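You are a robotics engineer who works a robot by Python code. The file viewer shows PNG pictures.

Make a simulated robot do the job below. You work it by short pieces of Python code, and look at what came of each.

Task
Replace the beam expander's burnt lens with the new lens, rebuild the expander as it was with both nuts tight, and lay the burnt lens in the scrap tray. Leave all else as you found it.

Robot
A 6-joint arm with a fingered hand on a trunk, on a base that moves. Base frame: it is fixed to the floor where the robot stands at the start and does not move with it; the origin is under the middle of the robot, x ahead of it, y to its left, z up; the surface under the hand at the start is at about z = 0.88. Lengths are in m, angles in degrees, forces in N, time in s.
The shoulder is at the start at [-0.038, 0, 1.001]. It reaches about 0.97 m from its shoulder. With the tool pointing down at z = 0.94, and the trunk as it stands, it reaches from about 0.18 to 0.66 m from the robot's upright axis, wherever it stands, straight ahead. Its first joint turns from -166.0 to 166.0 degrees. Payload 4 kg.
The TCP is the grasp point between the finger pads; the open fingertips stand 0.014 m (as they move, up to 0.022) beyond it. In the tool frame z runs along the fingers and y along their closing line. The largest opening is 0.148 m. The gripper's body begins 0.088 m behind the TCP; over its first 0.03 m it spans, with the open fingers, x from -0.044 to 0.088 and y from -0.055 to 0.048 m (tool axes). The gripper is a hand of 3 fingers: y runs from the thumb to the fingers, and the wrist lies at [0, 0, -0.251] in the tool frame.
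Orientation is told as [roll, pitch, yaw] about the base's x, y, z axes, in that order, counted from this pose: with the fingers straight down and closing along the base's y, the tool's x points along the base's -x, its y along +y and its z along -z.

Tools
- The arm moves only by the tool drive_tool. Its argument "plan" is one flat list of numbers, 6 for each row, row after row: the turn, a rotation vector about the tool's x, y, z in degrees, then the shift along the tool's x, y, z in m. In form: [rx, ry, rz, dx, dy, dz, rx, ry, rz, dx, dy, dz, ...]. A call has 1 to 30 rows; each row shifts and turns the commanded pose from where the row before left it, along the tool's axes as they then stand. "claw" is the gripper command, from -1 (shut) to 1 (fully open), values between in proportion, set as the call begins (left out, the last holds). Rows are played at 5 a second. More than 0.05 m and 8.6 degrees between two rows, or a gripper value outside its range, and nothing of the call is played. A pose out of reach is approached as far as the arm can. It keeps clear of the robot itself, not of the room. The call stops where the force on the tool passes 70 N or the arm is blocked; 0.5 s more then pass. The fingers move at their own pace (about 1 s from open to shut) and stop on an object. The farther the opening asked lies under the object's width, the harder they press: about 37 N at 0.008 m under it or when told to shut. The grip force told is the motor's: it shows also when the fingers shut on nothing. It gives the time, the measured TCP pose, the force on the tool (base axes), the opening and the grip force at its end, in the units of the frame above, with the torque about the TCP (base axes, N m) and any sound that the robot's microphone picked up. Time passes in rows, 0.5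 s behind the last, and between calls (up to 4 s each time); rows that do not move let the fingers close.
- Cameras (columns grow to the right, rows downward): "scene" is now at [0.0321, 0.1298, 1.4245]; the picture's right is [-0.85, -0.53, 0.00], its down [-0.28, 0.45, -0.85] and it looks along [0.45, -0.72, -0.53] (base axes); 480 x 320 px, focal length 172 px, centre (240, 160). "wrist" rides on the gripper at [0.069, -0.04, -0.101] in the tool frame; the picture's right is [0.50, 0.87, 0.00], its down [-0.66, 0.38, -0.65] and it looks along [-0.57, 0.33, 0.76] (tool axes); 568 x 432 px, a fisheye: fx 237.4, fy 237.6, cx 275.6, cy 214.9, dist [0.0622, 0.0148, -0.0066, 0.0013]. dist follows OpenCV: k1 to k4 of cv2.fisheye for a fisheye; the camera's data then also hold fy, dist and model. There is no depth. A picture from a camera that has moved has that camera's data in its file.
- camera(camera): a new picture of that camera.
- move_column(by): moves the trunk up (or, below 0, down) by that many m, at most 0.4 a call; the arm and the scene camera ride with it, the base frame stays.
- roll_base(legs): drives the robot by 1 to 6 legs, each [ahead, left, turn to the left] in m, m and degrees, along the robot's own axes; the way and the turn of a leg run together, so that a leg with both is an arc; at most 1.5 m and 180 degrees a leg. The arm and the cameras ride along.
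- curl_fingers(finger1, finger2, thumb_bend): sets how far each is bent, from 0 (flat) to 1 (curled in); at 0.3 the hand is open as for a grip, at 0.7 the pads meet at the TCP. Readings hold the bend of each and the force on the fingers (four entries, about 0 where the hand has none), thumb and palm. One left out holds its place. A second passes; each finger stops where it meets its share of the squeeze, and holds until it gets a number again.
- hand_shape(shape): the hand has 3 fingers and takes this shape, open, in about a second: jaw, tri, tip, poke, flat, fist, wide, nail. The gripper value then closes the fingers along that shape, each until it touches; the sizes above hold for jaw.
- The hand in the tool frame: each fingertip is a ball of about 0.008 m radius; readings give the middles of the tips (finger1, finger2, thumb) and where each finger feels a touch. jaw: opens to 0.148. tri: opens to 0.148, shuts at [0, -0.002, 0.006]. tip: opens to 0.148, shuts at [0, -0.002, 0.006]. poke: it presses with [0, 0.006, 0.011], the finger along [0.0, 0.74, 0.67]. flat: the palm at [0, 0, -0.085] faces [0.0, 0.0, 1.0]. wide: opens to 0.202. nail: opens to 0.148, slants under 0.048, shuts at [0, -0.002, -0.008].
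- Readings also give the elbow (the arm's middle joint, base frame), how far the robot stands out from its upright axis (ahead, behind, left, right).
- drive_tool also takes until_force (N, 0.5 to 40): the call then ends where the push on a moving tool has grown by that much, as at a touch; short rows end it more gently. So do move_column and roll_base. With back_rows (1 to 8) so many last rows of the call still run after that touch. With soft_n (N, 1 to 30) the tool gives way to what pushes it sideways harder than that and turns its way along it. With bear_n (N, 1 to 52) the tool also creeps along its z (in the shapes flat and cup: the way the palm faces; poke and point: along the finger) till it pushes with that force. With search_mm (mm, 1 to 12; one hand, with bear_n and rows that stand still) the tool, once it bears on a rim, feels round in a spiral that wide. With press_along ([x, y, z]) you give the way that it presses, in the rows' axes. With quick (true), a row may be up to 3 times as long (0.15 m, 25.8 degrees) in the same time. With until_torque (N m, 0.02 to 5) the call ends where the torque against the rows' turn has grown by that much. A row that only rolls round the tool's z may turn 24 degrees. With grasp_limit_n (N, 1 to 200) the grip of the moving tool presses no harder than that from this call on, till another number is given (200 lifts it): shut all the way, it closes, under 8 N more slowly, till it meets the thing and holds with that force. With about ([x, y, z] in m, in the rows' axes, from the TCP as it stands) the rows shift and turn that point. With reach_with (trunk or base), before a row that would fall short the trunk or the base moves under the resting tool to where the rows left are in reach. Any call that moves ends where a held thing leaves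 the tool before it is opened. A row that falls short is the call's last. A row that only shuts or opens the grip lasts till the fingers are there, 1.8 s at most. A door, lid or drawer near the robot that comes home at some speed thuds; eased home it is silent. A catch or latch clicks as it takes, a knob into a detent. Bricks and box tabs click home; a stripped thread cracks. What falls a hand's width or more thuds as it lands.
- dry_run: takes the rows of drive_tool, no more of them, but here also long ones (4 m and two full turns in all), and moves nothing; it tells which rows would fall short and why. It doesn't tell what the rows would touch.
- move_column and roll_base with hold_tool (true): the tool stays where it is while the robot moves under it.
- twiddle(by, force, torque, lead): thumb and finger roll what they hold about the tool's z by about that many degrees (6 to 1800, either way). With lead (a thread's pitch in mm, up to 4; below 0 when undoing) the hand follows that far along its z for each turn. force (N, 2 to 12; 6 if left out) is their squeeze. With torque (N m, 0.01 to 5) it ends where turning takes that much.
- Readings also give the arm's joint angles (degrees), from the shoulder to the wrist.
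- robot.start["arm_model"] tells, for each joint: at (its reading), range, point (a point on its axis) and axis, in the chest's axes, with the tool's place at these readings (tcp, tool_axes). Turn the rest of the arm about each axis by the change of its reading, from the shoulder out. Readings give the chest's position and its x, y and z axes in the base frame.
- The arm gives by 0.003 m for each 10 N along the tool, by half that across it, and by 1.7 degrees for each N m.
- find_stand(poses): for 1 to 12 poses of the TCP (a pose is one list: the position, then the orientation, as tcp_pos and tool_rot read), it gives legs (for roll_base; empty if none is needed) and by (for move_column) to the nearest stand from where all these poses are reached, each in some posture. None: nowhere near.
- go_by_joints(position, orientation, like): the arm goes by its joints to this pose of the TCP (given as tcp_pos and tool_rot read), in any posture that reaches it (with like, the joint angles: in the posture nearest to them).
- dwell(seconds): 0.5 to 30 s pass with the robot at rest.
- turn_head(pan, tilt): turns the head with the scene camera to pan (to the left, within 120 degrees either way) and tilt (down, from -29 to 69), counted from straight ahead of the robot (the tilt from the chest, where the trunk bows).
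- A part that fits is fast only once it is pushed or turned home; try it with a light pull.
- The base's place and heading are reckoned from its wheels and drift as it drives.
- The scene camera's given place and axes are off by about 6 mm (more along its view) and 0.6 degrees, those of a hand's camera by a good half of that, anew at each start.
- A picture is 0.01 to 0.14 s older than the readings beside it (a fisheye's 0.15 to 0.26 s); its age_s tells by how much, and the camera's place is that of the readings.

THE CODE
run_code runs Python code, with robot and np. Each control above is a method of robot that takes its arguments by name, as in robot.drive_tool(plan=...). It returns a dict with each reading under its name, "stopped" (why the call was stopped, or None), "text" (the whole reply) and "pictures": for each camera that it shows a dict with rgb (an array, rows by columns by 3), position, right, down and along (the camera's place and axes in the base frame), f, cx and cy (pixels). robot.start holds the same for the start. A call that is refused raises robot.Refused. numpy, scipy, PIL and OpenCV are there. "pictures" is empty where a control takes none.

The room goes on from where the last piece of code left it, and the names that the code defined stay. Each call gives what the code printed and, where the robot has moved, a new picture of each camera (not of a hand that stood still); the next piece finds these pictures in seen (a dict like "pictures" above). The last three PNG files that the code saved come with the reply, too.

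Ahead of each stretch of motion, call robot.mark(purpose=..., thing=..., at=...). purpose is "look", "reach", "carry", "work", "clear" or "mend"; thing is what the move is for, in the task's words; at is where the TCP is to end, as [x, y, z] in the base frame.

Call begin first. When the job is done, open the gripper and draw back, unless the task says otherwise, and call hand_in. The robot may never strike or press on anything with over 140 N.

Request:
begin()

```text
The code runs in /workdir/runs/start0.
time: 0.0
tcp_pos: [0.3167, -0.3464, 1.0388]
tool_rot: [0.0, 0.0, 0.0]
force: [0.0, -0.1, 0.2]
torque: [0.03, 0.04, 0.01]
width: 0.1478
gripper_force: 0.0
shape: jaw
bend: [0.3, 0.3, 0.3]
finger forces: [0.0, 0.1, 0.0, 0.1, 0.0, 0.0]
fingertips: [[0.0707, 0.0409, 0.0064], [-0.0711, 0.0409, 0.0059], [0.0008, -0.0827, 0.0063]]
joint angles: [49.9, 10.4, 0.0, 87.4, 8.9, 75.1, -141.6]
elbow: [0.0996, -0.082, 1.3429]
trunk travel left (down, up): [-0.15, 0.167]
robot x, y, heading: [-0.0032, 0.003, 0.0]
stands out: [0.4, 0.316, 0.358, 0.437]
chest position: [-0.0659, -0.0001, 1.0066]
chest axes: [[0.9806, 0.0, -0.196], [0.0, 1.0, 0.0], [0.196, 0.0, 0.9806]]
head pan, tilt: [-57.9, 31.8]
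at 0 s; pictures: scene, wrist
```

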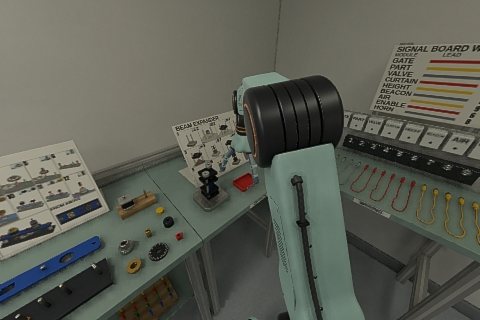

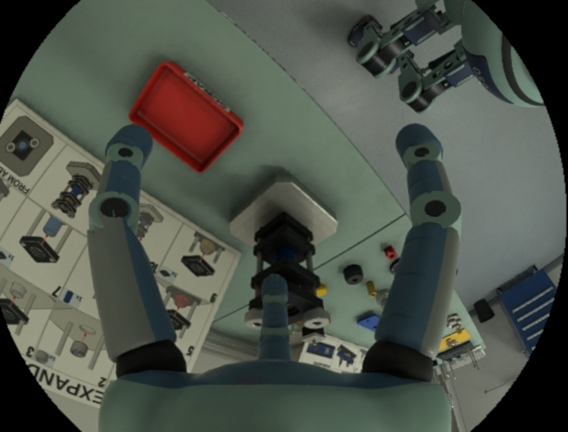

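```python
from PIL import Image
import cv2, json
print(robot.start.keys())
for k,v in robot.start.items():
    if k not in('pictures',): print(k, v)
for c,p in robot.start['pictures'].items():
    print(c,{k:v for k,v in p.items() if k!='rgb'})
def save(rgb,name,box=None,s=3):
    im=Image.fromarray(np.asarray(rgb))
    if box: im=im.crop(box)
    im=im.resize((int(im.width*s),int(im.height*s)),Image.LANCZOS)
    im.save(name)
P=robot.start['pictures']
save(P['scene']['rgb'],'a.png',(160,90,290,230),8)
save(P['wrist']['rgb'],'b.png',None,2.5)
```

```text
dict_keys(['stopped', 'text', 'time', 'tcp_pos', 'tool_rot', 'force', 'torque', 'width', 'gripper_force', 'shape', 'bend', 'finger forces', 'fingertips', 'joint angles', 'elbow', 'trunk travel left (down, up)', 'robot x, y, heading', 'stands out', 'chest position', 'chest axes', 'head pan, tilt', 'pictures', 'arm_model'])
stopped None
text time: 0.0
tcp_pos: [0.3167, -0.3464, 1.0388]
tool_rot: [0.0, 0.0, 0.0]
force: [0.0, -0.1, 0.2]
torque: [0.03, 0.04, 0.01]
width: 0.1478
gripper_force: 0.0
shape: jaw
bend: [0.3, 0.3, 0.3]
finger forces: [0.0, 0.1, 0.0, 0.1, 0.0, 0.0]
fingertips: [[0.0707, 0.0409, 0.0064], [-0.0711, 0.0409, 0.0059], [0.0008, -0.0827, 0.0063]]
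joint angles: [49.9, 10.4, 0.0, 87.4, 8.9, 75.1, -141.6]
elbow: [0.0996, -0.082, 1.3429]
trunk travel left (down, up): [-0.15, 0.167]
robot x, y, heading: [-0.0032, 0.003, 0.0]
stands out: [0.4, 0.316, 0.358, 0.437]
chest position: [-0.0659, -0.0001, 1.0066]
chest axes: [[0.9806, 0.0, -0.196], [0.0, 1.0, 0.0], [0.196, 0.0, 0.9806]]
head pan, tilt: [-57.9, 31.8]
time 0.0
tcp_pos [0.3167, -0.3464, 1.0388]
tool_rot [0.0, 0.0, 0.0]
force [0.0, -0.1, 0.2]
torque [0.03, 0.04, 0.01]
width 0.1478
gripper_force 0.0
shape jaw
bend [0.3, 0.3, 0.3]
finger forces [0.0, 0.1, 0.0, 0.1, 0.0, 0.0]
fingertips [[0.0707, 0.0409, 0.0064], [-0.0711, 0.0409, 0.0059], [0.0008, -0.0827, 0.0063]]
joint angles [49.9, 10.4, 0.0, 87.4, 8.9, 75.1, -141.6]
elbow [0.0996, -0.082, 1.3429]
trunk travel left (down, up) [-0.15, 0.167]
robot x, y, heading [-0.0032, 0.003, 0.0]
stands out [0.4, 0.316, 0.358, 0.437]
chest position [-0.0659, -0.0001, 1.0066]
chest axes [[0.9806, 0.0, -0.196], [0.0, 1.0, 0.0], [0.196, 0.0, 0.9806]]
head pan, tilt [-57.9, 31.8]
arm_model {'at': [49.88, 10.37, 0.0, 87.36, 8.94, 75.09, -141.64], 'range': [[-164.0, 164.0], [-84.0, 118.0], [0.0, 0.0], [2.0, 147.0], [-164.0, 164.0], [-115.0, 115.0], [-172.0, 172.0]], 'point': [[0.03, 0.0, -0.1675], [0.03, 0.0, 0.0], [0.043, -0.0155, 0.1105], [0.0975, -0.0801, 0.3614], [0.1714, -0.1678, 0.3842], [0.3215, -0.3459, 0.3526], [0.3353, -0.3459, 0.284]], 'axis': [[0.0, 0.0, -1.0], [0.7646, 0.6445, 0.0], [0.0, 0.0, 0.0], [0.7646, 0.6445, 0.0], [0.6386, -0.7577, -0.1345], [0.7688, 0.6207, 0.154], [0.1964, 0.0, -0.9805]], 'slides': [False, False, False, False, False, False, False], 'tcp': [0.3708, -0.3459, 0.1068], 'tool_axes': [[-0.9805, 0.0, -0.1964], [0.0, 1.0, 0.0], [0.1964, 0.0, -0.9805]]}
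scene {'position': array([0.0321, 0.1298, 1.4245]), 'right': array([-0.8475, -0.5308,  0.    ]), 'down': array([-0.2796,  0.4464, -0.85  ]), 'along': array([ 0.4512, -0.7204, -0.5267]), 'f': 172.0, 'cx': 240.0, 'cy': 160.0, 'age_s': 0.029}
wrist {'position': array([ 0.2494, -0.3847,  1.1403]), 'right': array([-4.998e-01,  8.661e-01, -5.000e-04]), 'down': array([0.6553, 0.3786, 0.6535]), 'along': array([ 0.5663,  0.3263, -0.7569]), 'f': 237.4, 'cx': 275.6, 'cy': 214.9, 'fy': 237.6, 'dist': array([ 0.0622,  0.0148, -0.0066,  0.0013]), 'model': 'fisheye', 'age_s': 0.233}
at 0 s; pictures: a.png, b.png
```

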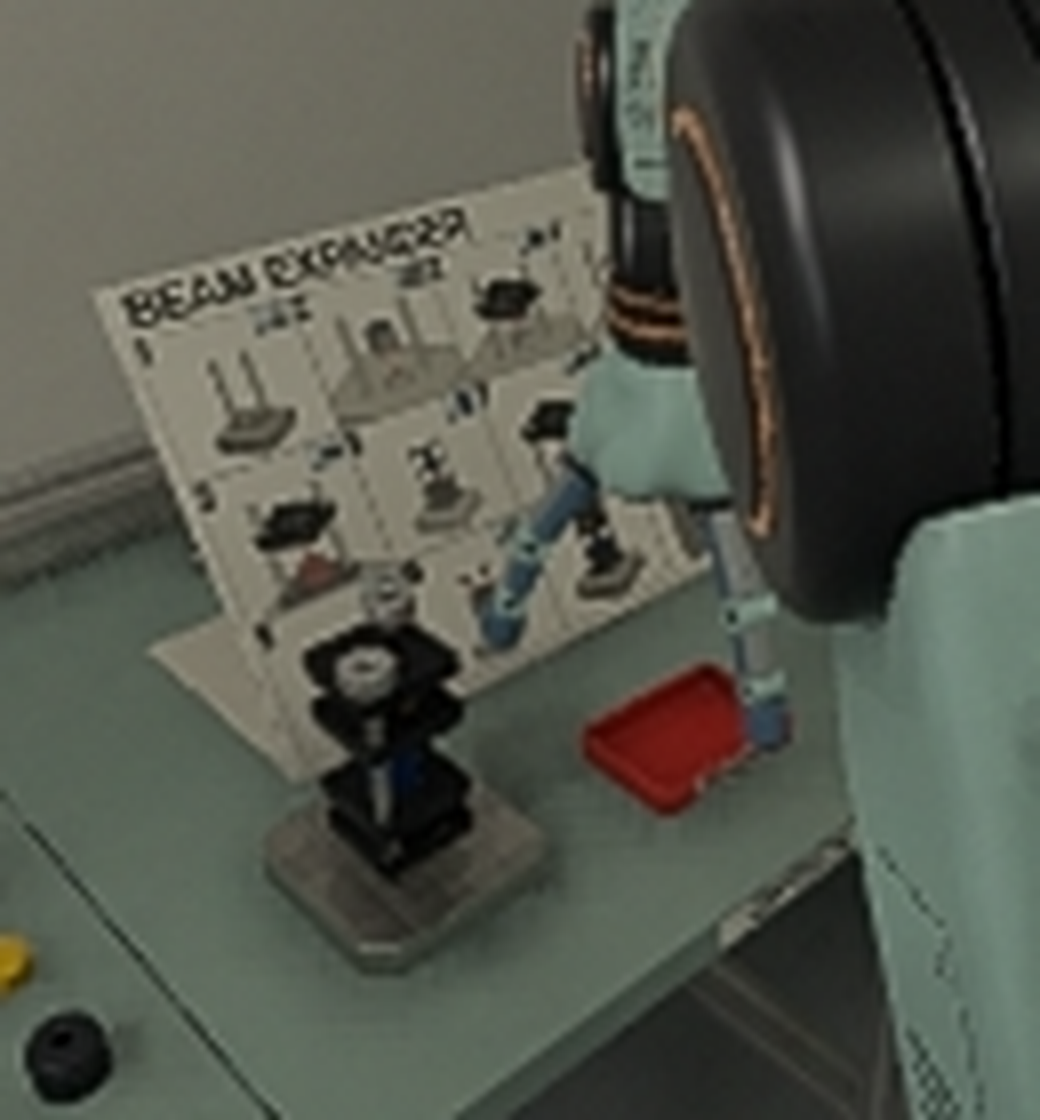

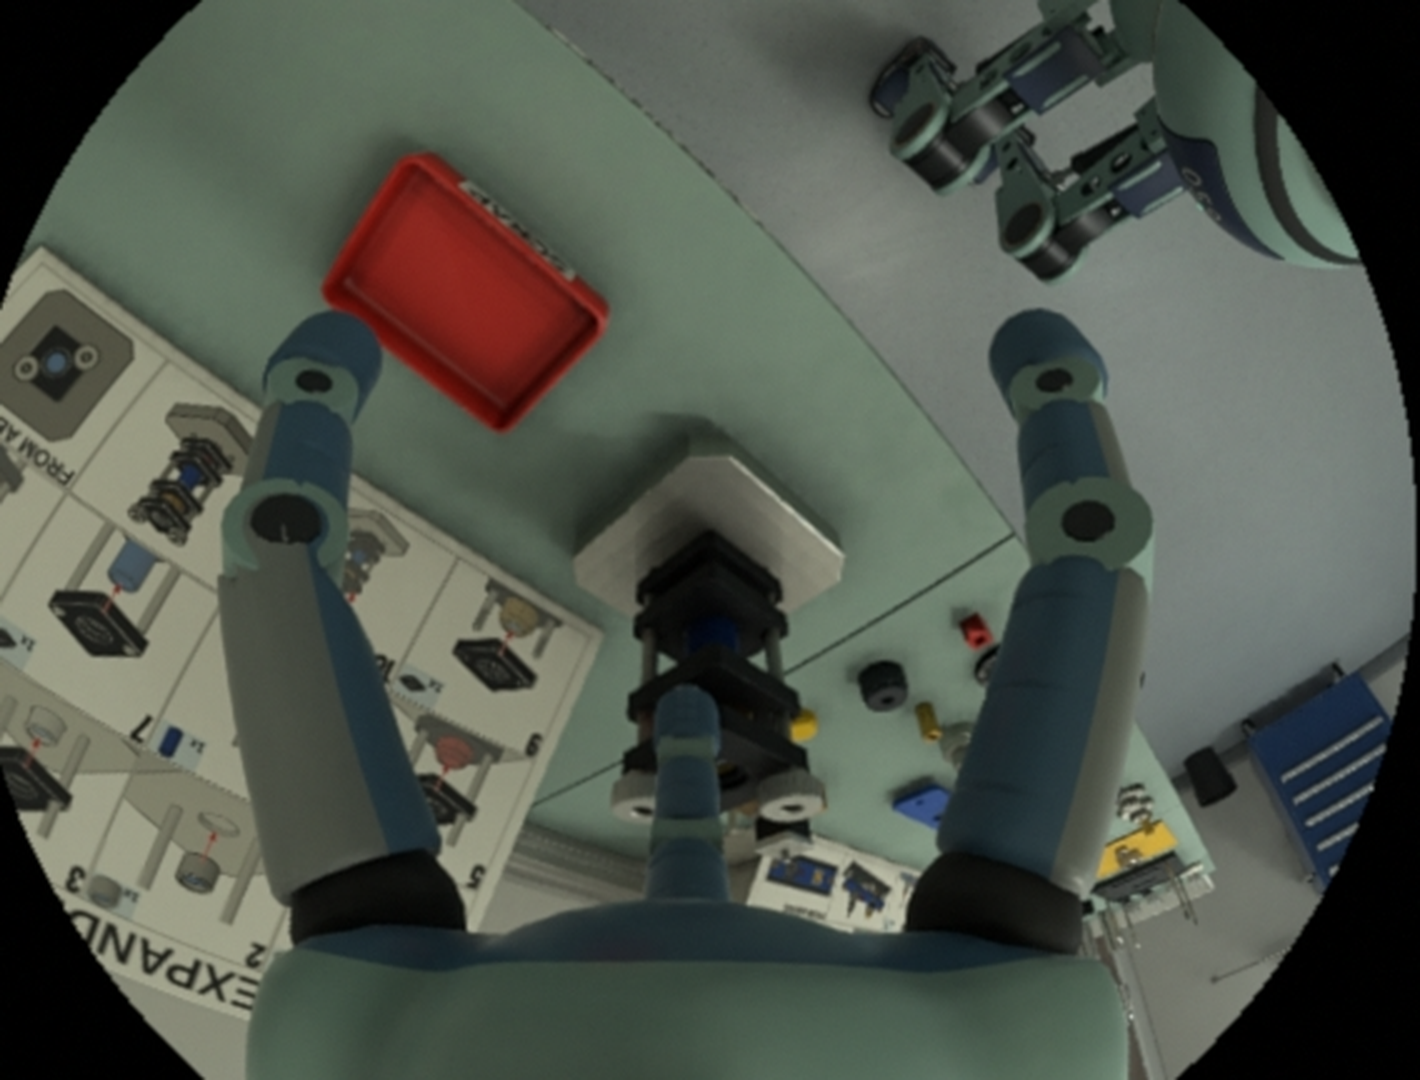

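```python
from scipy.spatial.transform import Rotation as Rot
def proj(cam,X):
    X=np.asarray(X,float); d=X-np.asarray(cam['position'])
    x=d@np.asarray(cam['right']); y=d@np.asarray(cam['down']); z=d@np.asarray(cam['along'])
    if cam.get('model')=='fisheye':
        r=np.hypot(x,y); th=np.arctan2(r,z); k=cam['dist']
        td=th*(1+k[0]*th**2+k[1]*th**4+k[2]*th**6+k[3]*th**8)
        s=td/np.maximum(r,1e-12)
        return np.stack([cam['cx']+cam['f']*x*s,cam['cy']+cam['fy']*y*s],-1)
    z=np.where(z>1e-6,z,1e-6)
    return np.stack([cam['cx']+cam['f']*x/z,cam['cy']+cam['f']*y/z],-1)
def ray(cam,u,v):
    if cam.get('model')=='fisheye':
        a=(u-cam['cx'])/cam['f']; b=(v-cam['cy'])/cam['fy']; td=np.hypot(a,b); k=cam['dist']; th=td
        for _ in range(30): th=td/(1+k[0]*th**2+k[1]*th**4+k[2]*th**6+k[3]*th**8)
        s=np.sin(th)/max(td,1e-12); d=np.array([a*s,b*s,np.cos(th)])
    else:
        d=np.array([(u-cam['cx'])/cam['f'],(v-cam['cy'])/cam['f'],1.]); d/=np.linalg.norm(d)
    w=d[0]*np.asarray(cam['right'])+d[1]*np.asarray(cam['down'])+d[2]*np.asarray(cam['along'])
    return w/np.linalg.norm(w)
def onz(cam,u,v,z):
    r=ray(cam,u,v); p=np.asarray(cam['position']); return p+r*(z-p[2])/r[2]
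def tri(obs):
    A=np.zeros((3,3)); b=np.zeros(3)
    for cam,u,v in obs:
        r=ray(cam,u,v); M=np.eye(3)-np.outer(r,r); A+=M; b+=M@np.asarray(cam['position'])
    X=np.linalg.solve(A,b)
    return X,[np.round(proj(c,X)-np.array([u,v]),1) for c,u,v in obs]
def avg(camname,n=8):
    ps=[robot.camera(camera=camname)['pictures'][camname] for _ in range(n)]
    p=dict(ps[-1]); p['rgb']=np.mean([q['rgb'].astype(float) for q in ps],0)
    return p
def u8(a,g=1.0,gain=1.0): return (255*np.clip(np.asarray(a,float)*gain/255,0,1)**g).astype(np.uint8)
def view(cam,target,fov=30,size=900,up=(0,0,1),name='v.png',g=0.75,gain=1.0):
    p=np.asarray(cam['position']); a=np.asarray(target,float)-p; a/=np.linalg.norm(a)
    r=np.cross(a,up); r/=np.linalg.norm(r); d=np.cross(a,r)
    f=size/2/np.tan(np.radians(fov/2))
    uu,vv=np.meshgrid(np.arange(size),np.arange(size))
    X=p+a+((uu-size/2)/f)[...,None]*r+((vv-size/2)/f)[...,None]*d
    m=proj(cam,X).astype(np.float32)
    im=cv2.remap(np.asarray(cam['rgb']).astype(np.float32),m[...,0],m[...,1],cv2.INTER_CUBIC)
    im=u8(im,g,gain)
    if name: Image.fromarray(im).save(name)
    return dict(position=p,right=r,down=d,along=a,f=f,cx=size/2,cy=size/2,rgb=im)
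def ortho(cam,z,xr,yr,res=0.0005,name='o.png',g=0.8,grid=0.05):
    # picture: up = +x, left = +y
    xs=np.arange(xr[1],xr[0],-res); ys=np.arange(yr[1],yr[0],-res)
    Y,X=np.meshgrid(ys,xs); W=np.stack([X,Y,np.full_like(X,z)],-1)
    m=proj(cam,W).astype(np.float32)
    im=u8(cv2.remap(np.asarray(cam['rgb']).astype(np.float32),m[...,0],m[...,1],cv2.INTER_CUBIC),g).copy()
    if grid:
        for x in np.arange(np.ceil(xr[0]/grid)*grid,xr[1],grid):
            r=int(round((xr[1]-x)/res)); 
            for y in np.arange(np.ceil(yr[0]/grid)*grid,yr[1],grid):
                c=int(round((yr[1]-y)/res)); cv2.drawMarker(im,(c,r),(255,255,0),cv2.MARKER_CROSS,7,1)
            cv2.putText(im,'%.3f'%x,(2,r),0,0.4,(255,255,0),1)
        for y in np.arange(np.ceil(yr[0]/grid)*grid,yr[1],grid):
            cv2.putText(im,'%.3f'%y,(int((yr[1]-y)/res)-20,12),0,0.4,(255,255,0),1)
    if name: Image.fromarray(im).save(name)
    return im
S0=avg('scene',10); W0=avg('wrist',10)
print(np.std(robot.camera(camera='wrist')['pictures']['wrist']['rgb']-W0['rgb']))
print(onz(W0,187,117,0.88),onz(S0,244,182,0.88))
print(onz(W0,285,230,0.88),onz(S0,210,200,0.88))
ortho(W0,0.88,(0.0,0.6),(-0.7,-0.1),0.0006,'o1.png')
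ortho(S0,0.88,(0.0,0.7),(-0.75,0.1),0.0007,'o2.png')
view(W0,W0['position']+ray(W0,90,280),75,1200,name='v.png')
```

```text
4.149948417075285
[ 0.36715536 -0.43340933  0.88      ] [ 0.3712041  -0.44916979  0.88      ]
[ 0.46343639 -0.24469554  0.88      ] [ 0.43349615 -0.26408543  0.88      ]
at 0 s; pictures: o1.png, o2.png, v.png
```

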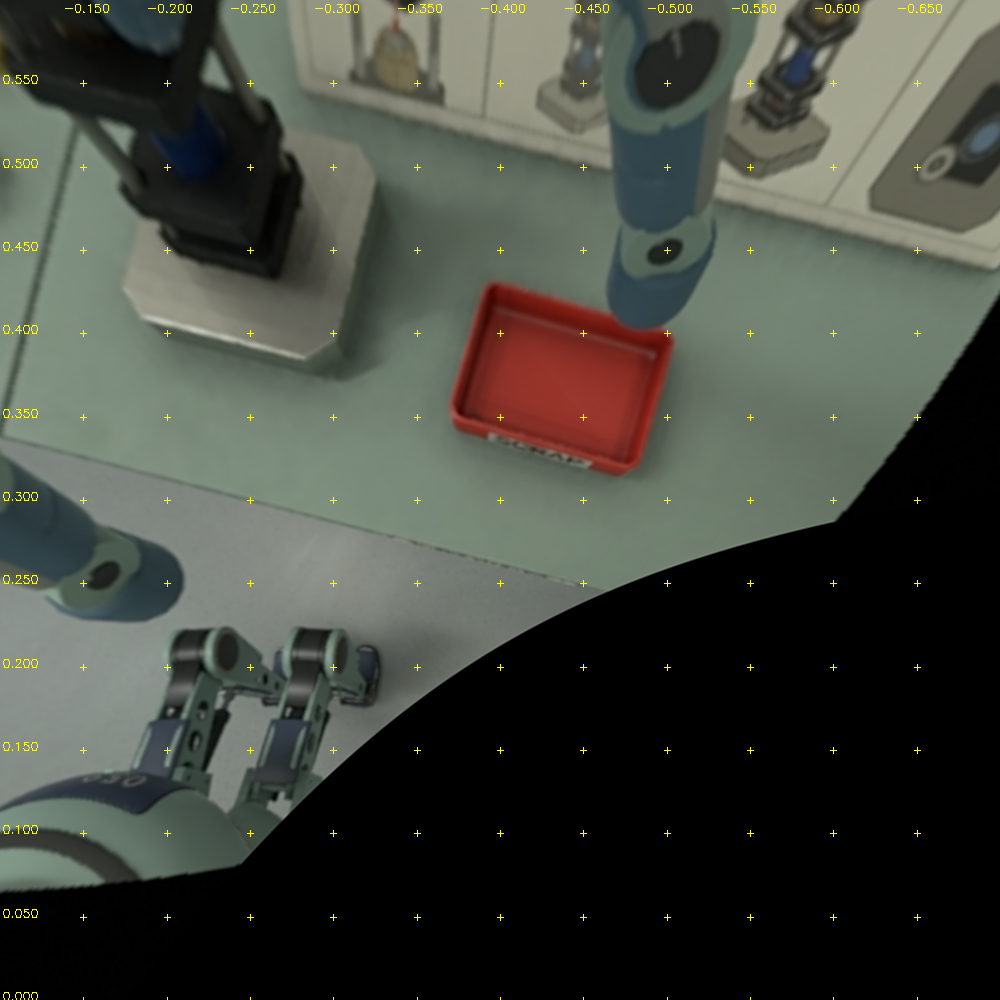

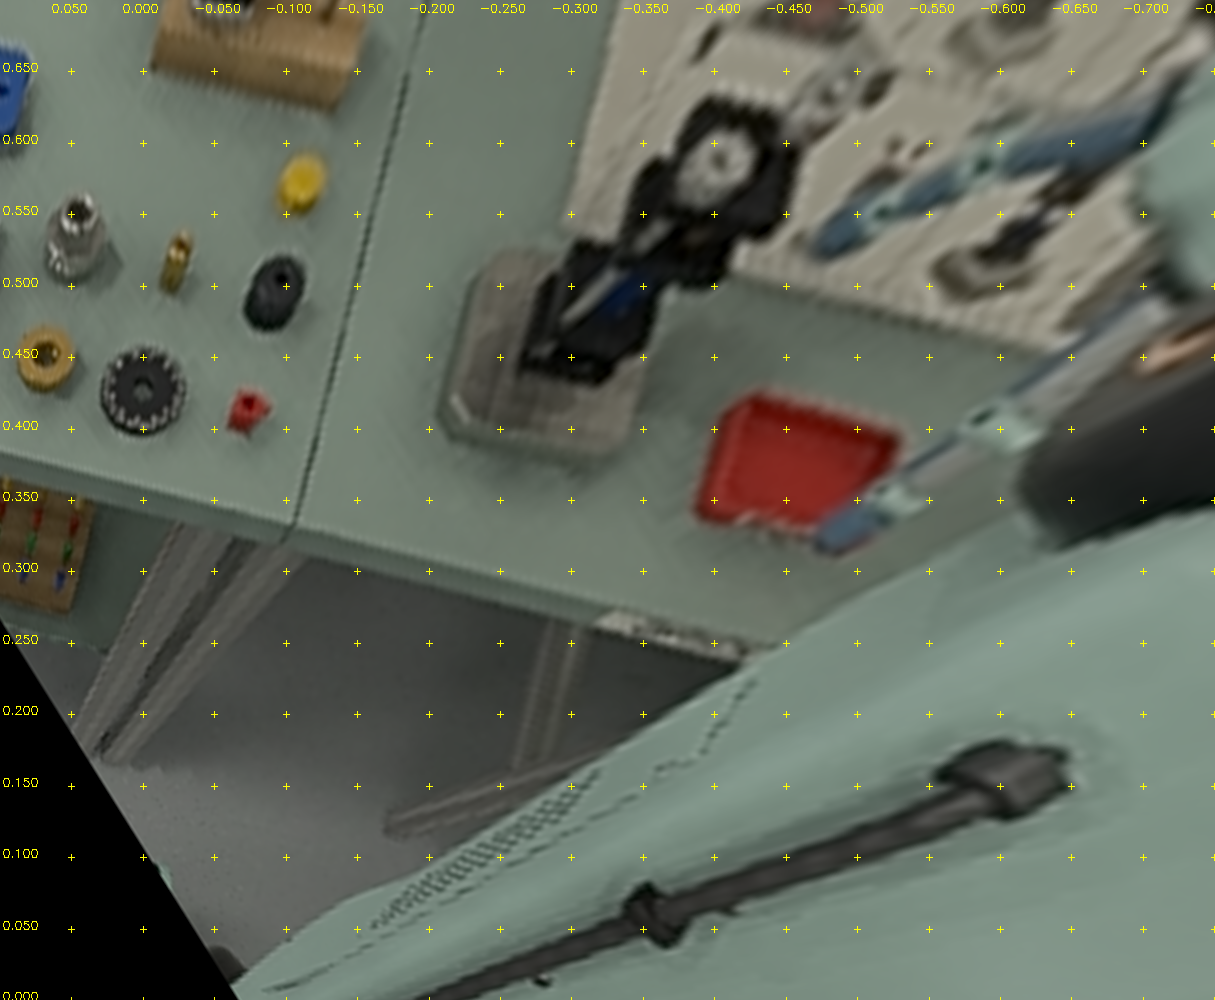

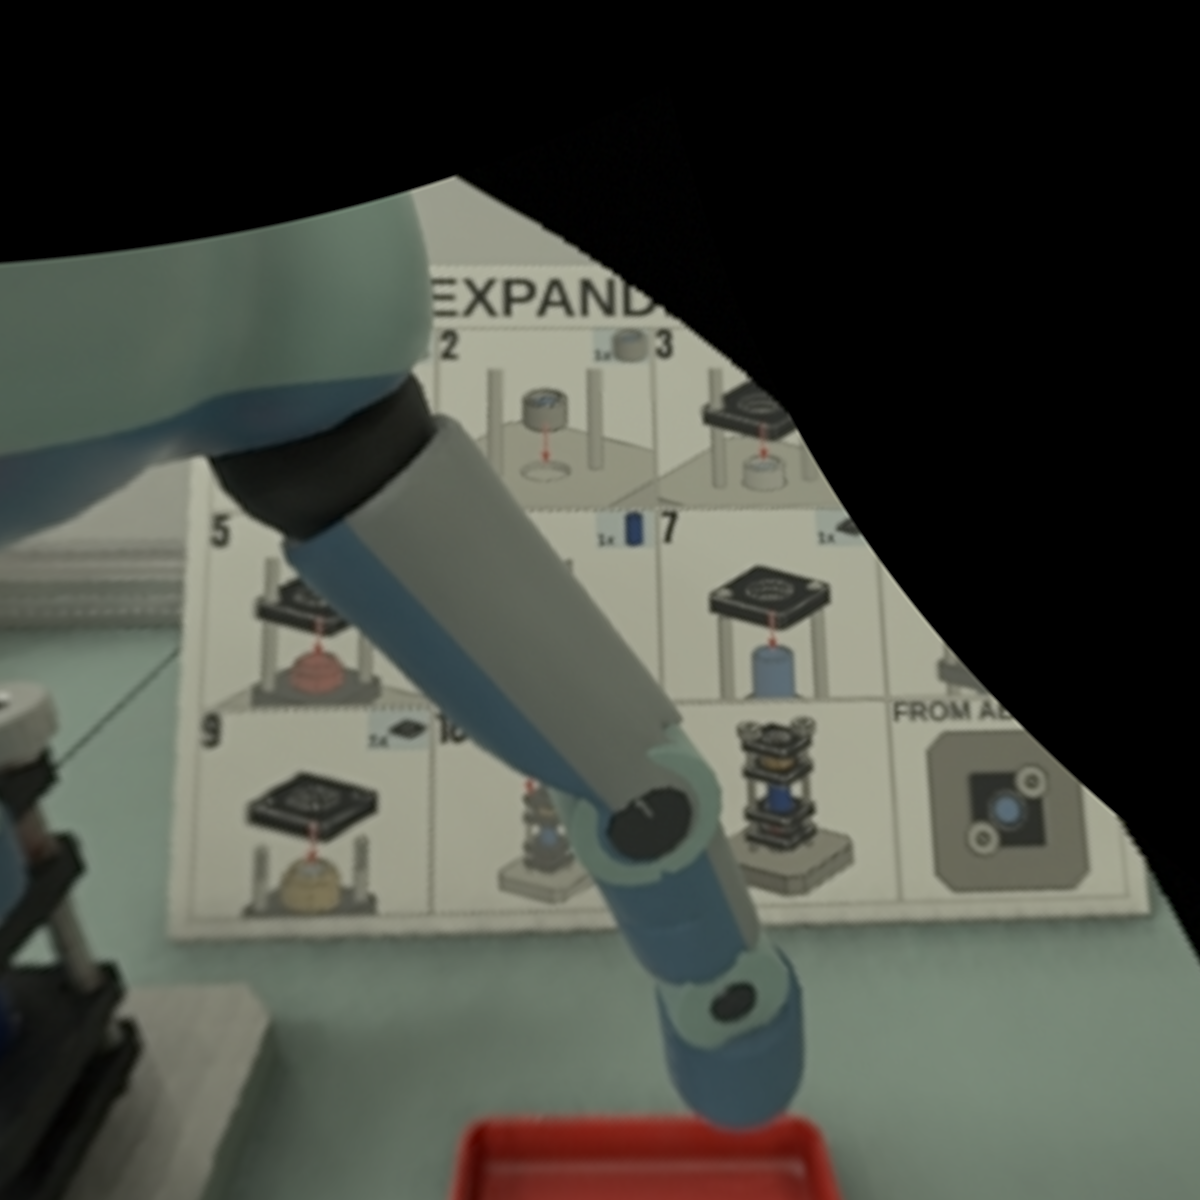

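```python
save(u8(S0['rgb'],0.8),'a.png',None,3.2)
view(W0,[0.46,-0.245,0.96],50,1000,name='v.png',g=0.6)
view(S0,[0.46,-0.26,0.97],22,900,name='v2.png',g=0.6)
```

```text
at 0 s; pictures: a.png, v.png, v2.png
```

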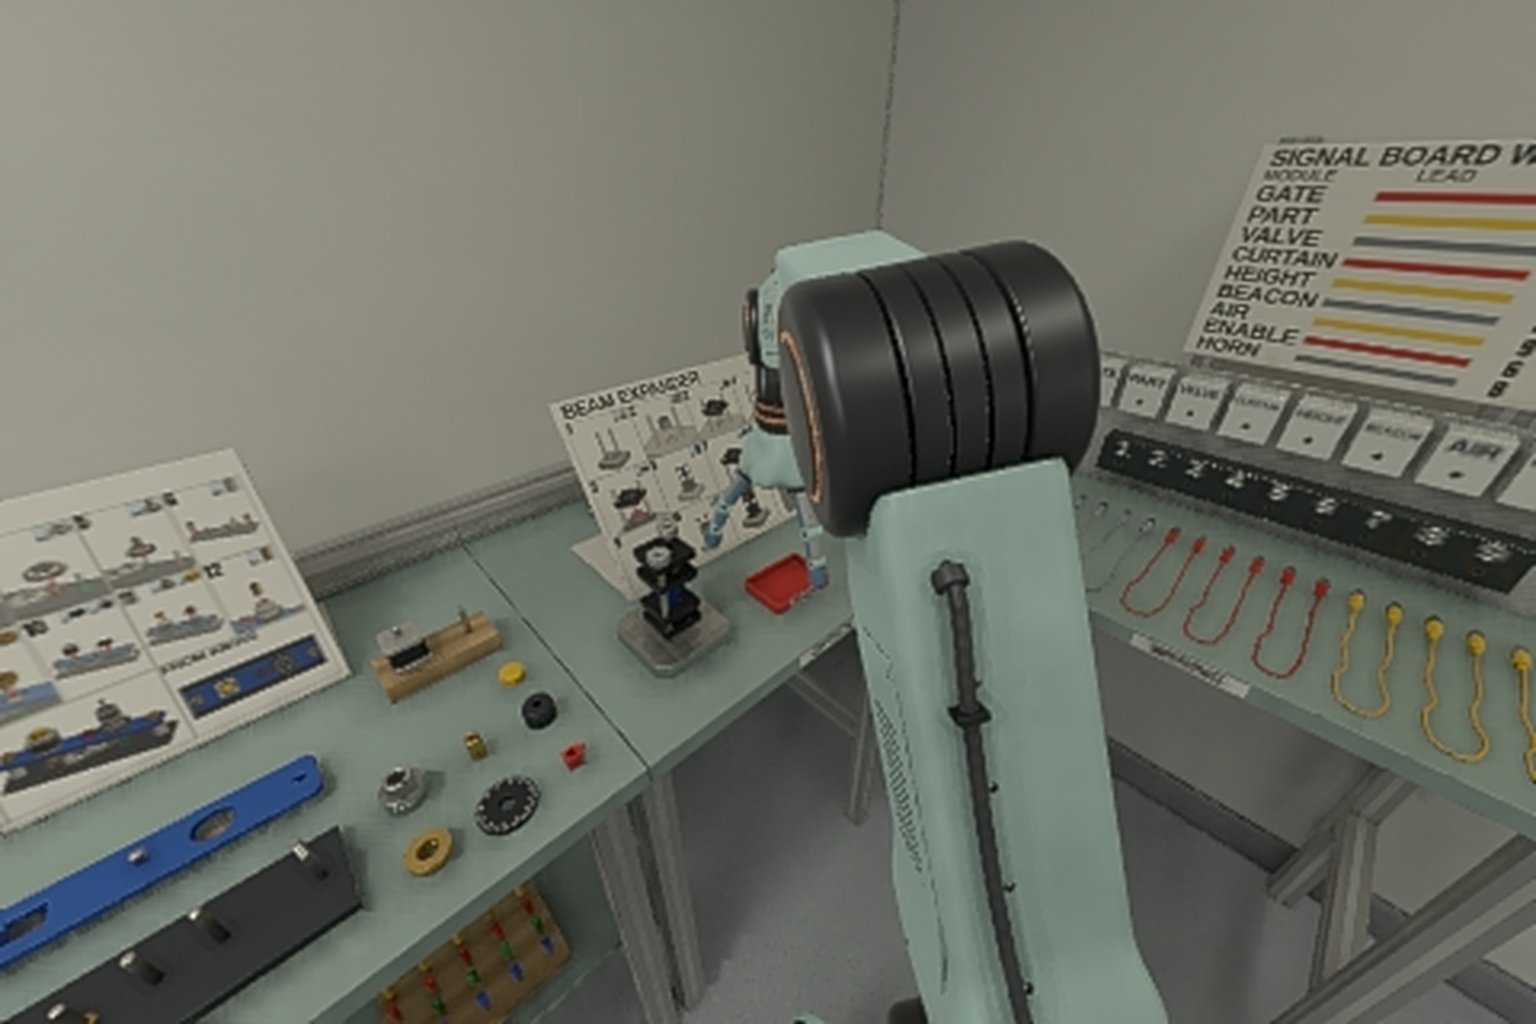

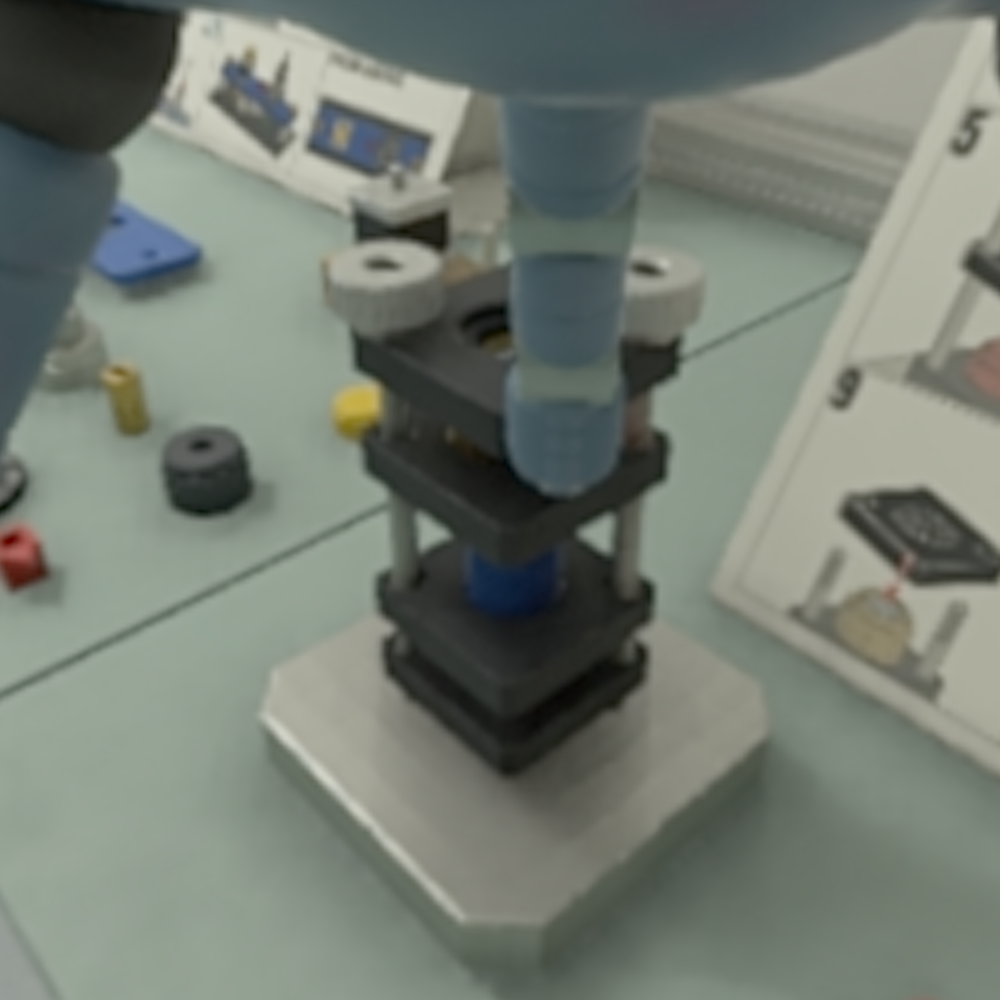

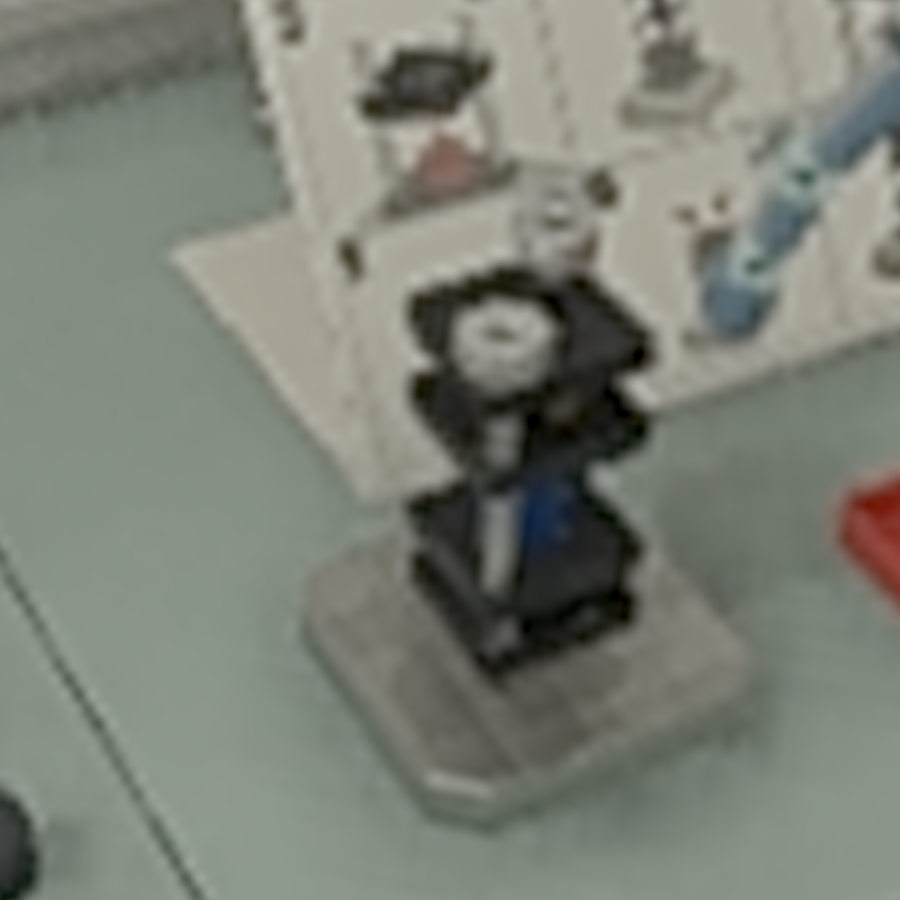

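```python
VW=view(W0,[0.46,-0.245,0.96],50,1000,name=None,g=0.6)
VS=view(S0,[0.46,-0.26,0.97],22,900,name=None,g=0.6)
print('nutA',tri([(VW,384,262),(VS,503,333)]))
print('nutB',tri([(VW,650,267),(VS,560,217)]))
print('base corner near-left',tri([(VW,262,715),(VS,492,795)]))
print('base corner near-right',tri([(VW,463,920),(VS,745,680)]))
print('plate 1 corner',tri([(VW,510,772),(VS,635,620)]))
print('plate 3 corner',tri([(VW,512,532),(VS,650,415)]))
# tray corners
print('tray',tri([(W0,503/2.5,430/2.5),(S0,160+585/8,90+740/8)]))
print('tray',tri([(W0,607/2.5,312/2.5),(S0,160+668/8,90+803/8)]))
print('poster corner',tri([(W0,603/2.5,630/2.5),(S0,160+298/8,90+782/8)]))
print('seam',tri([(W0,1012/2.5,535/2.5),(S0,650/3.2,772/3.2)]))
print([m for m in dir(robot) if not m.startswith('_')])
```

```text
nutA (array([ 0.41827607, -0.24205683,  1.04654926]), [array([-1.3,  2.5]), array([-0.6, -2.1])])
nutB (array([ 0.44657963, -0.29273624,  1.04864746]), [array([ 1.9, -3.4]), array([0.4, 2.6])])
base corner near-left (array([ 0.38794204, -0.20885902,  0.90894808]), [array([-5.9, 11.1]), array([-6.8, -9.3])])
base corner near-right (array([ 0.36421712, -0.29713034,  0.91549965]), [array([-4.1,  9.7]), array([-4.8, -5.5])])
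plate 1 corner (array([ 0.40160842, -0.28570294,  0.92299734]), [array([-3.6,  7.6]), array([-3.7, -5.4])])
plate 3 corner (array([ 0.40078681, -0.28725102,  1.00345751]), [array([-0.2,  0.5]), array([-0.2, -0.3])])
tray (array([ 0.40185364, -0.3915046 ,  0.90881526]), [array([ 2.1, -4.7]), array([-0.9, -0.9])])
tray (array([ 0.33330972, -0.37364183,  0.90292001]), [array([ 1.2, -4. ]), array([-0.8, -0.5])])
poster corner (array([ 0.52991987, -0.28626924,  0.89126816]), [array([ 0.5, -1. ]), array([-0.2, -0.3])])
seam (array([ 0.33360123, -0.1026668 ,  0.880492  ]), [array([ 1.8, -4.2]), array([-1.6, -1.3])])
['Refused', 'start']
at 0 s; pictures: none, as the robot has not moved
```

```python
from scipy.spatial.transform import Slerp
R0=np.diag([-1.,1,-1])
def RM(rpy): return Rot.from_euler('xyz',rpy,degrees=True).as_matrix()@R0
def RPY(R): return Rot.from_matrix(R@R0.T).as_euler('xyz',degrees=True)
def Y(yaw): return RM([0,0,yaw])
class St: pass
st=St(); st.p=np.array(robot.start['tcp_pos']); st.R=RM(robot.start['tool_rot']); st.last=robot.start
def show(r,keys=('time','stopped','tcp_pos','tool_rot','force','torque','width','gripper_force','bend','finger forces','fingertips','joint angles')):
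    print(' | '.join('%s=%s'%(k,r.get(k)) for k in keys if k in r))
    extra=[l for l in r['text'].split('\n') if l.split(':')[0] not in ('time','tcp_pos','tool_rot','force','torque','width','gripper_force','shape','bend','finger forces','fingertips','joint angles','elbow','trunk travel left (down, up)','robot x, y, heading','stands out','chest position','chest axes','head pan, tilt')]
    if extra: print('   >>',extra)
def sync(r=None):
    r=r or st.last
    st.p=np.array(r['tcp_pos']); st.R=RM(r['tool_rot'])
def rows_from(poses,p=None,R=None):
    p=st.p if p is None else p; R=st.R if R is None else R
    plan=[]
    for q,Q in poses:
        plan+=list(Rot.from_matrix(R.T@Q).as_rotvec(degrees=True))+list(R.T@(q-p)); p,R=q,Q
    return [float(x) for x in plan]
def path(wps,v=0.035,w=8.0,blend=0.0,ease=True,p0=None,Rs=None):
    # wps: list of (pos,R); straight legs with rounded corners, eased at both ends
    P=[st.p if p0 is None else p0]+[np.array(a,float) for a,b in wps]; RR=[st.R if Rs is None else Rs]
    for a,b in wps: RR.append(RR[-1] if b is None else b)
    d=[max(np.linalg.norm(P[i+1]-P[i])/v,np.degrees(Rot.from_matrix(RR[i].T@RR[i+1]).magnitude())/w,1e-6) for i in range(len(wps))]
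    T=np.r_[0,np.cumsum(d)]; sl=Slerp(T,Rot.from_matrix(np.array(RR))); P=np.array(P)
    L=T[-1]
    if ease and L>1.5:
        n=int(np.ceil(L+1.0)); wts=np.ones(n); wts[0]=wts[-1]=0.5
    else:
        n=max(1,int(np.ceil(L-1e-6))); wts=np.ones(n)
    ts=np.cumsum(wts)/wts.sum()*L; ts[-1]=L; ts=np.minimum(ts,L)
    def pos(t): return np.array([np.interp(t,T,P[:,k]) for k in range(3)])
    out=[]
    for t in ts:
        b=min(blend,t,L-t)
        q=np.mean([pos(t+s) for s in np.linspace(-b,b,9)],0) if b>0 else pos(t)
        out.append((q,sl([t]).as_matrix()[0]))
    return out
def play(poses,quiet=False,**kw):
    r=None
    for i in range(0,len(poses),30):
        ch=poses[i:i+30]
        r=robot.drive_tool(plan=rows_from(ch),**kw); st.last=r
        if r['stopped'] or any(k in kw for k in('bear_n','soft_n')):
            sync(r); 
            if r['stopped']: break
        else: st.p,st.R=ch[-1]
    if not quiet:
        show(r); print('   cmd-meas mm',np.round((st.p-np.array(r['tcp_pos']))*1000,1),'deg',np.round(Rot.from_matrix(st.R@RM(r['tool_rot']).T).as_rotvec(degrees=True),2))
    return r
def go(wps,v=0.035,w=8.0,blend=0.0,ease=True,**kw): return play(path(wps,v,w,blend,ease),**kw)
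def dry(wps,p0=None,Rs=None):
    r=robot.dry_run(plan=rows_from([(np.array(a,float),b) for a,b in wps],p0,Rs)); print(r['text']); return r
def claw(wd): return float(np.clip(wd/0.148*2-1,-1,1))
dry([([0.33,-0.335,1.12],Y(-70)),([0.418,-0.242,1.10],Y(-120)),([0.418,-0.242,1.04],Y(-120))])
robot.mark(purpose='reach',thing='first nut of the beam expander',at=[0.33,-0.335,1.12])
r=go([([0.317,-0.346,1.075],Y(-15)),([0.33,-0.335,1.12],Y(-70))],blend=1)
W1=avg('wrist',8); S1=avg('scene',8)
ortho(W1,0.88,(0.05,0.65),(-0.9,-0.1),0.0007,'o1.png')
view(W1,[0.53,-0.5,1.0],85,1300,name='v.png')
```

```text
every row is in reach
fingertips at the last pose, as now bent (base frame): [[0.49, -0.201, 1.034], [0.419, -0.323, 1.034], [0.348, -0.2, 1.034]]
time=2.4 | stopped=None | tcp_pos=[0.3307, -0.3353, 1.1207] | tool_rot=[-0.2, -0.1, -69.9] | force=[0.1, 0.4, 0.0] | torque=[0.01, -0.02, 0.04] | width=0.1478 | gripper_force=0.0 | bend=[0.3, 0.3, 0.3] | finger forces=[0.0, 0.1, 0.1, 0.0, 0.0, 0.0] | fingertips=[[0.0707, 0.0409, 0.0064], [-0.0711, 0.0409, 0.0059], [0.0008, -0.0827, 0.0063]] | joint angles=[49.1, 9.9, 0.0, 74.2, 8.3, 88.4, -68.8]
   >> ["joints allow a turn about the tool's z of: [240.0, -100.0]"]
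   cmd-meas mm [-0.7  0.3 -0.7] deg [ 0.16 -0.15 -0.1 ]
at 2 s; pictures: scene, wrist, o1.png, v.png
```

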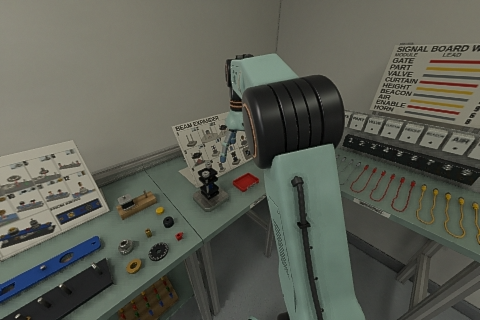

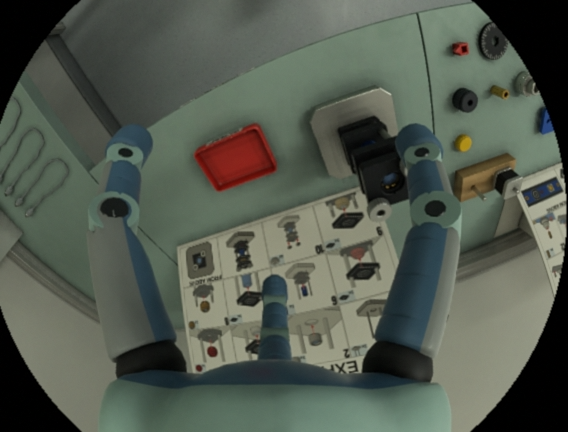

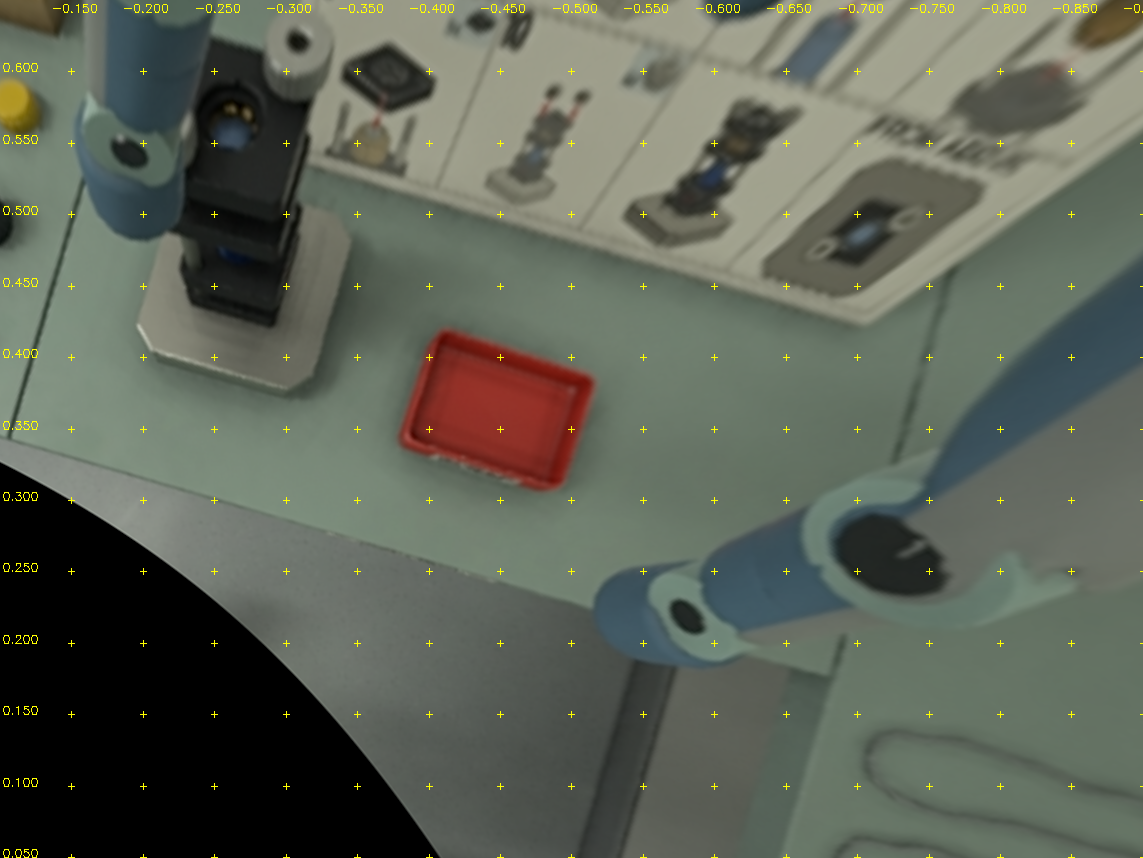

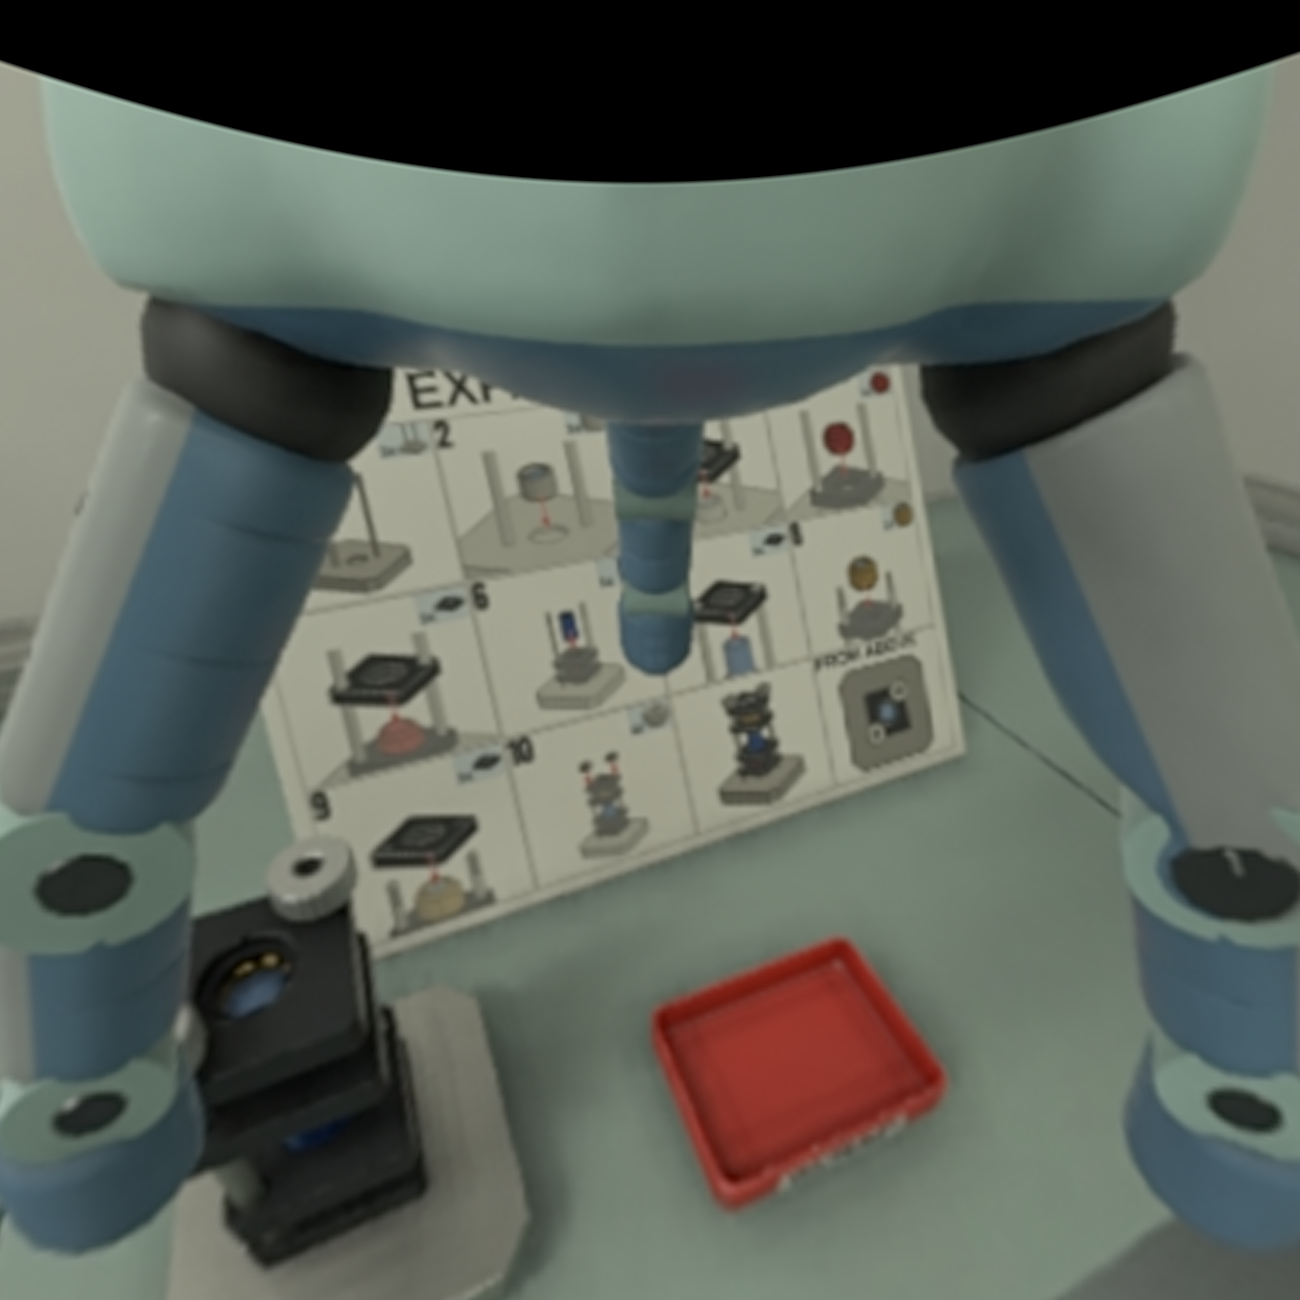

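```python
robot.mark(purpose='look',thing='new lens',at=list(map(float,st.p)))
r=robot.turn_head(pan=40,tilt=30); st.last=r
S2=avg('scene',8)
print({k:v for k,v in S2.items() if k!='rgb'})
save(u8(S2['rgb'],0.8),'a.png',None,3.2)
```

```text
{'position': array([0.0551, 0.2712, 1.4274]), 'right': array([ 0.6414, -0.7672,  0.    ]), 'down': array([-0.3842, -0.3212, -0.8656]), 'along': array([ 0.6641,  0.5552, -0.5008]), 'f': 172.0, 'cx': 240.0, 'cy': 160.0, 'age_s': 0.016}
at 5 s; pictures: scene, wrist, a.png
```

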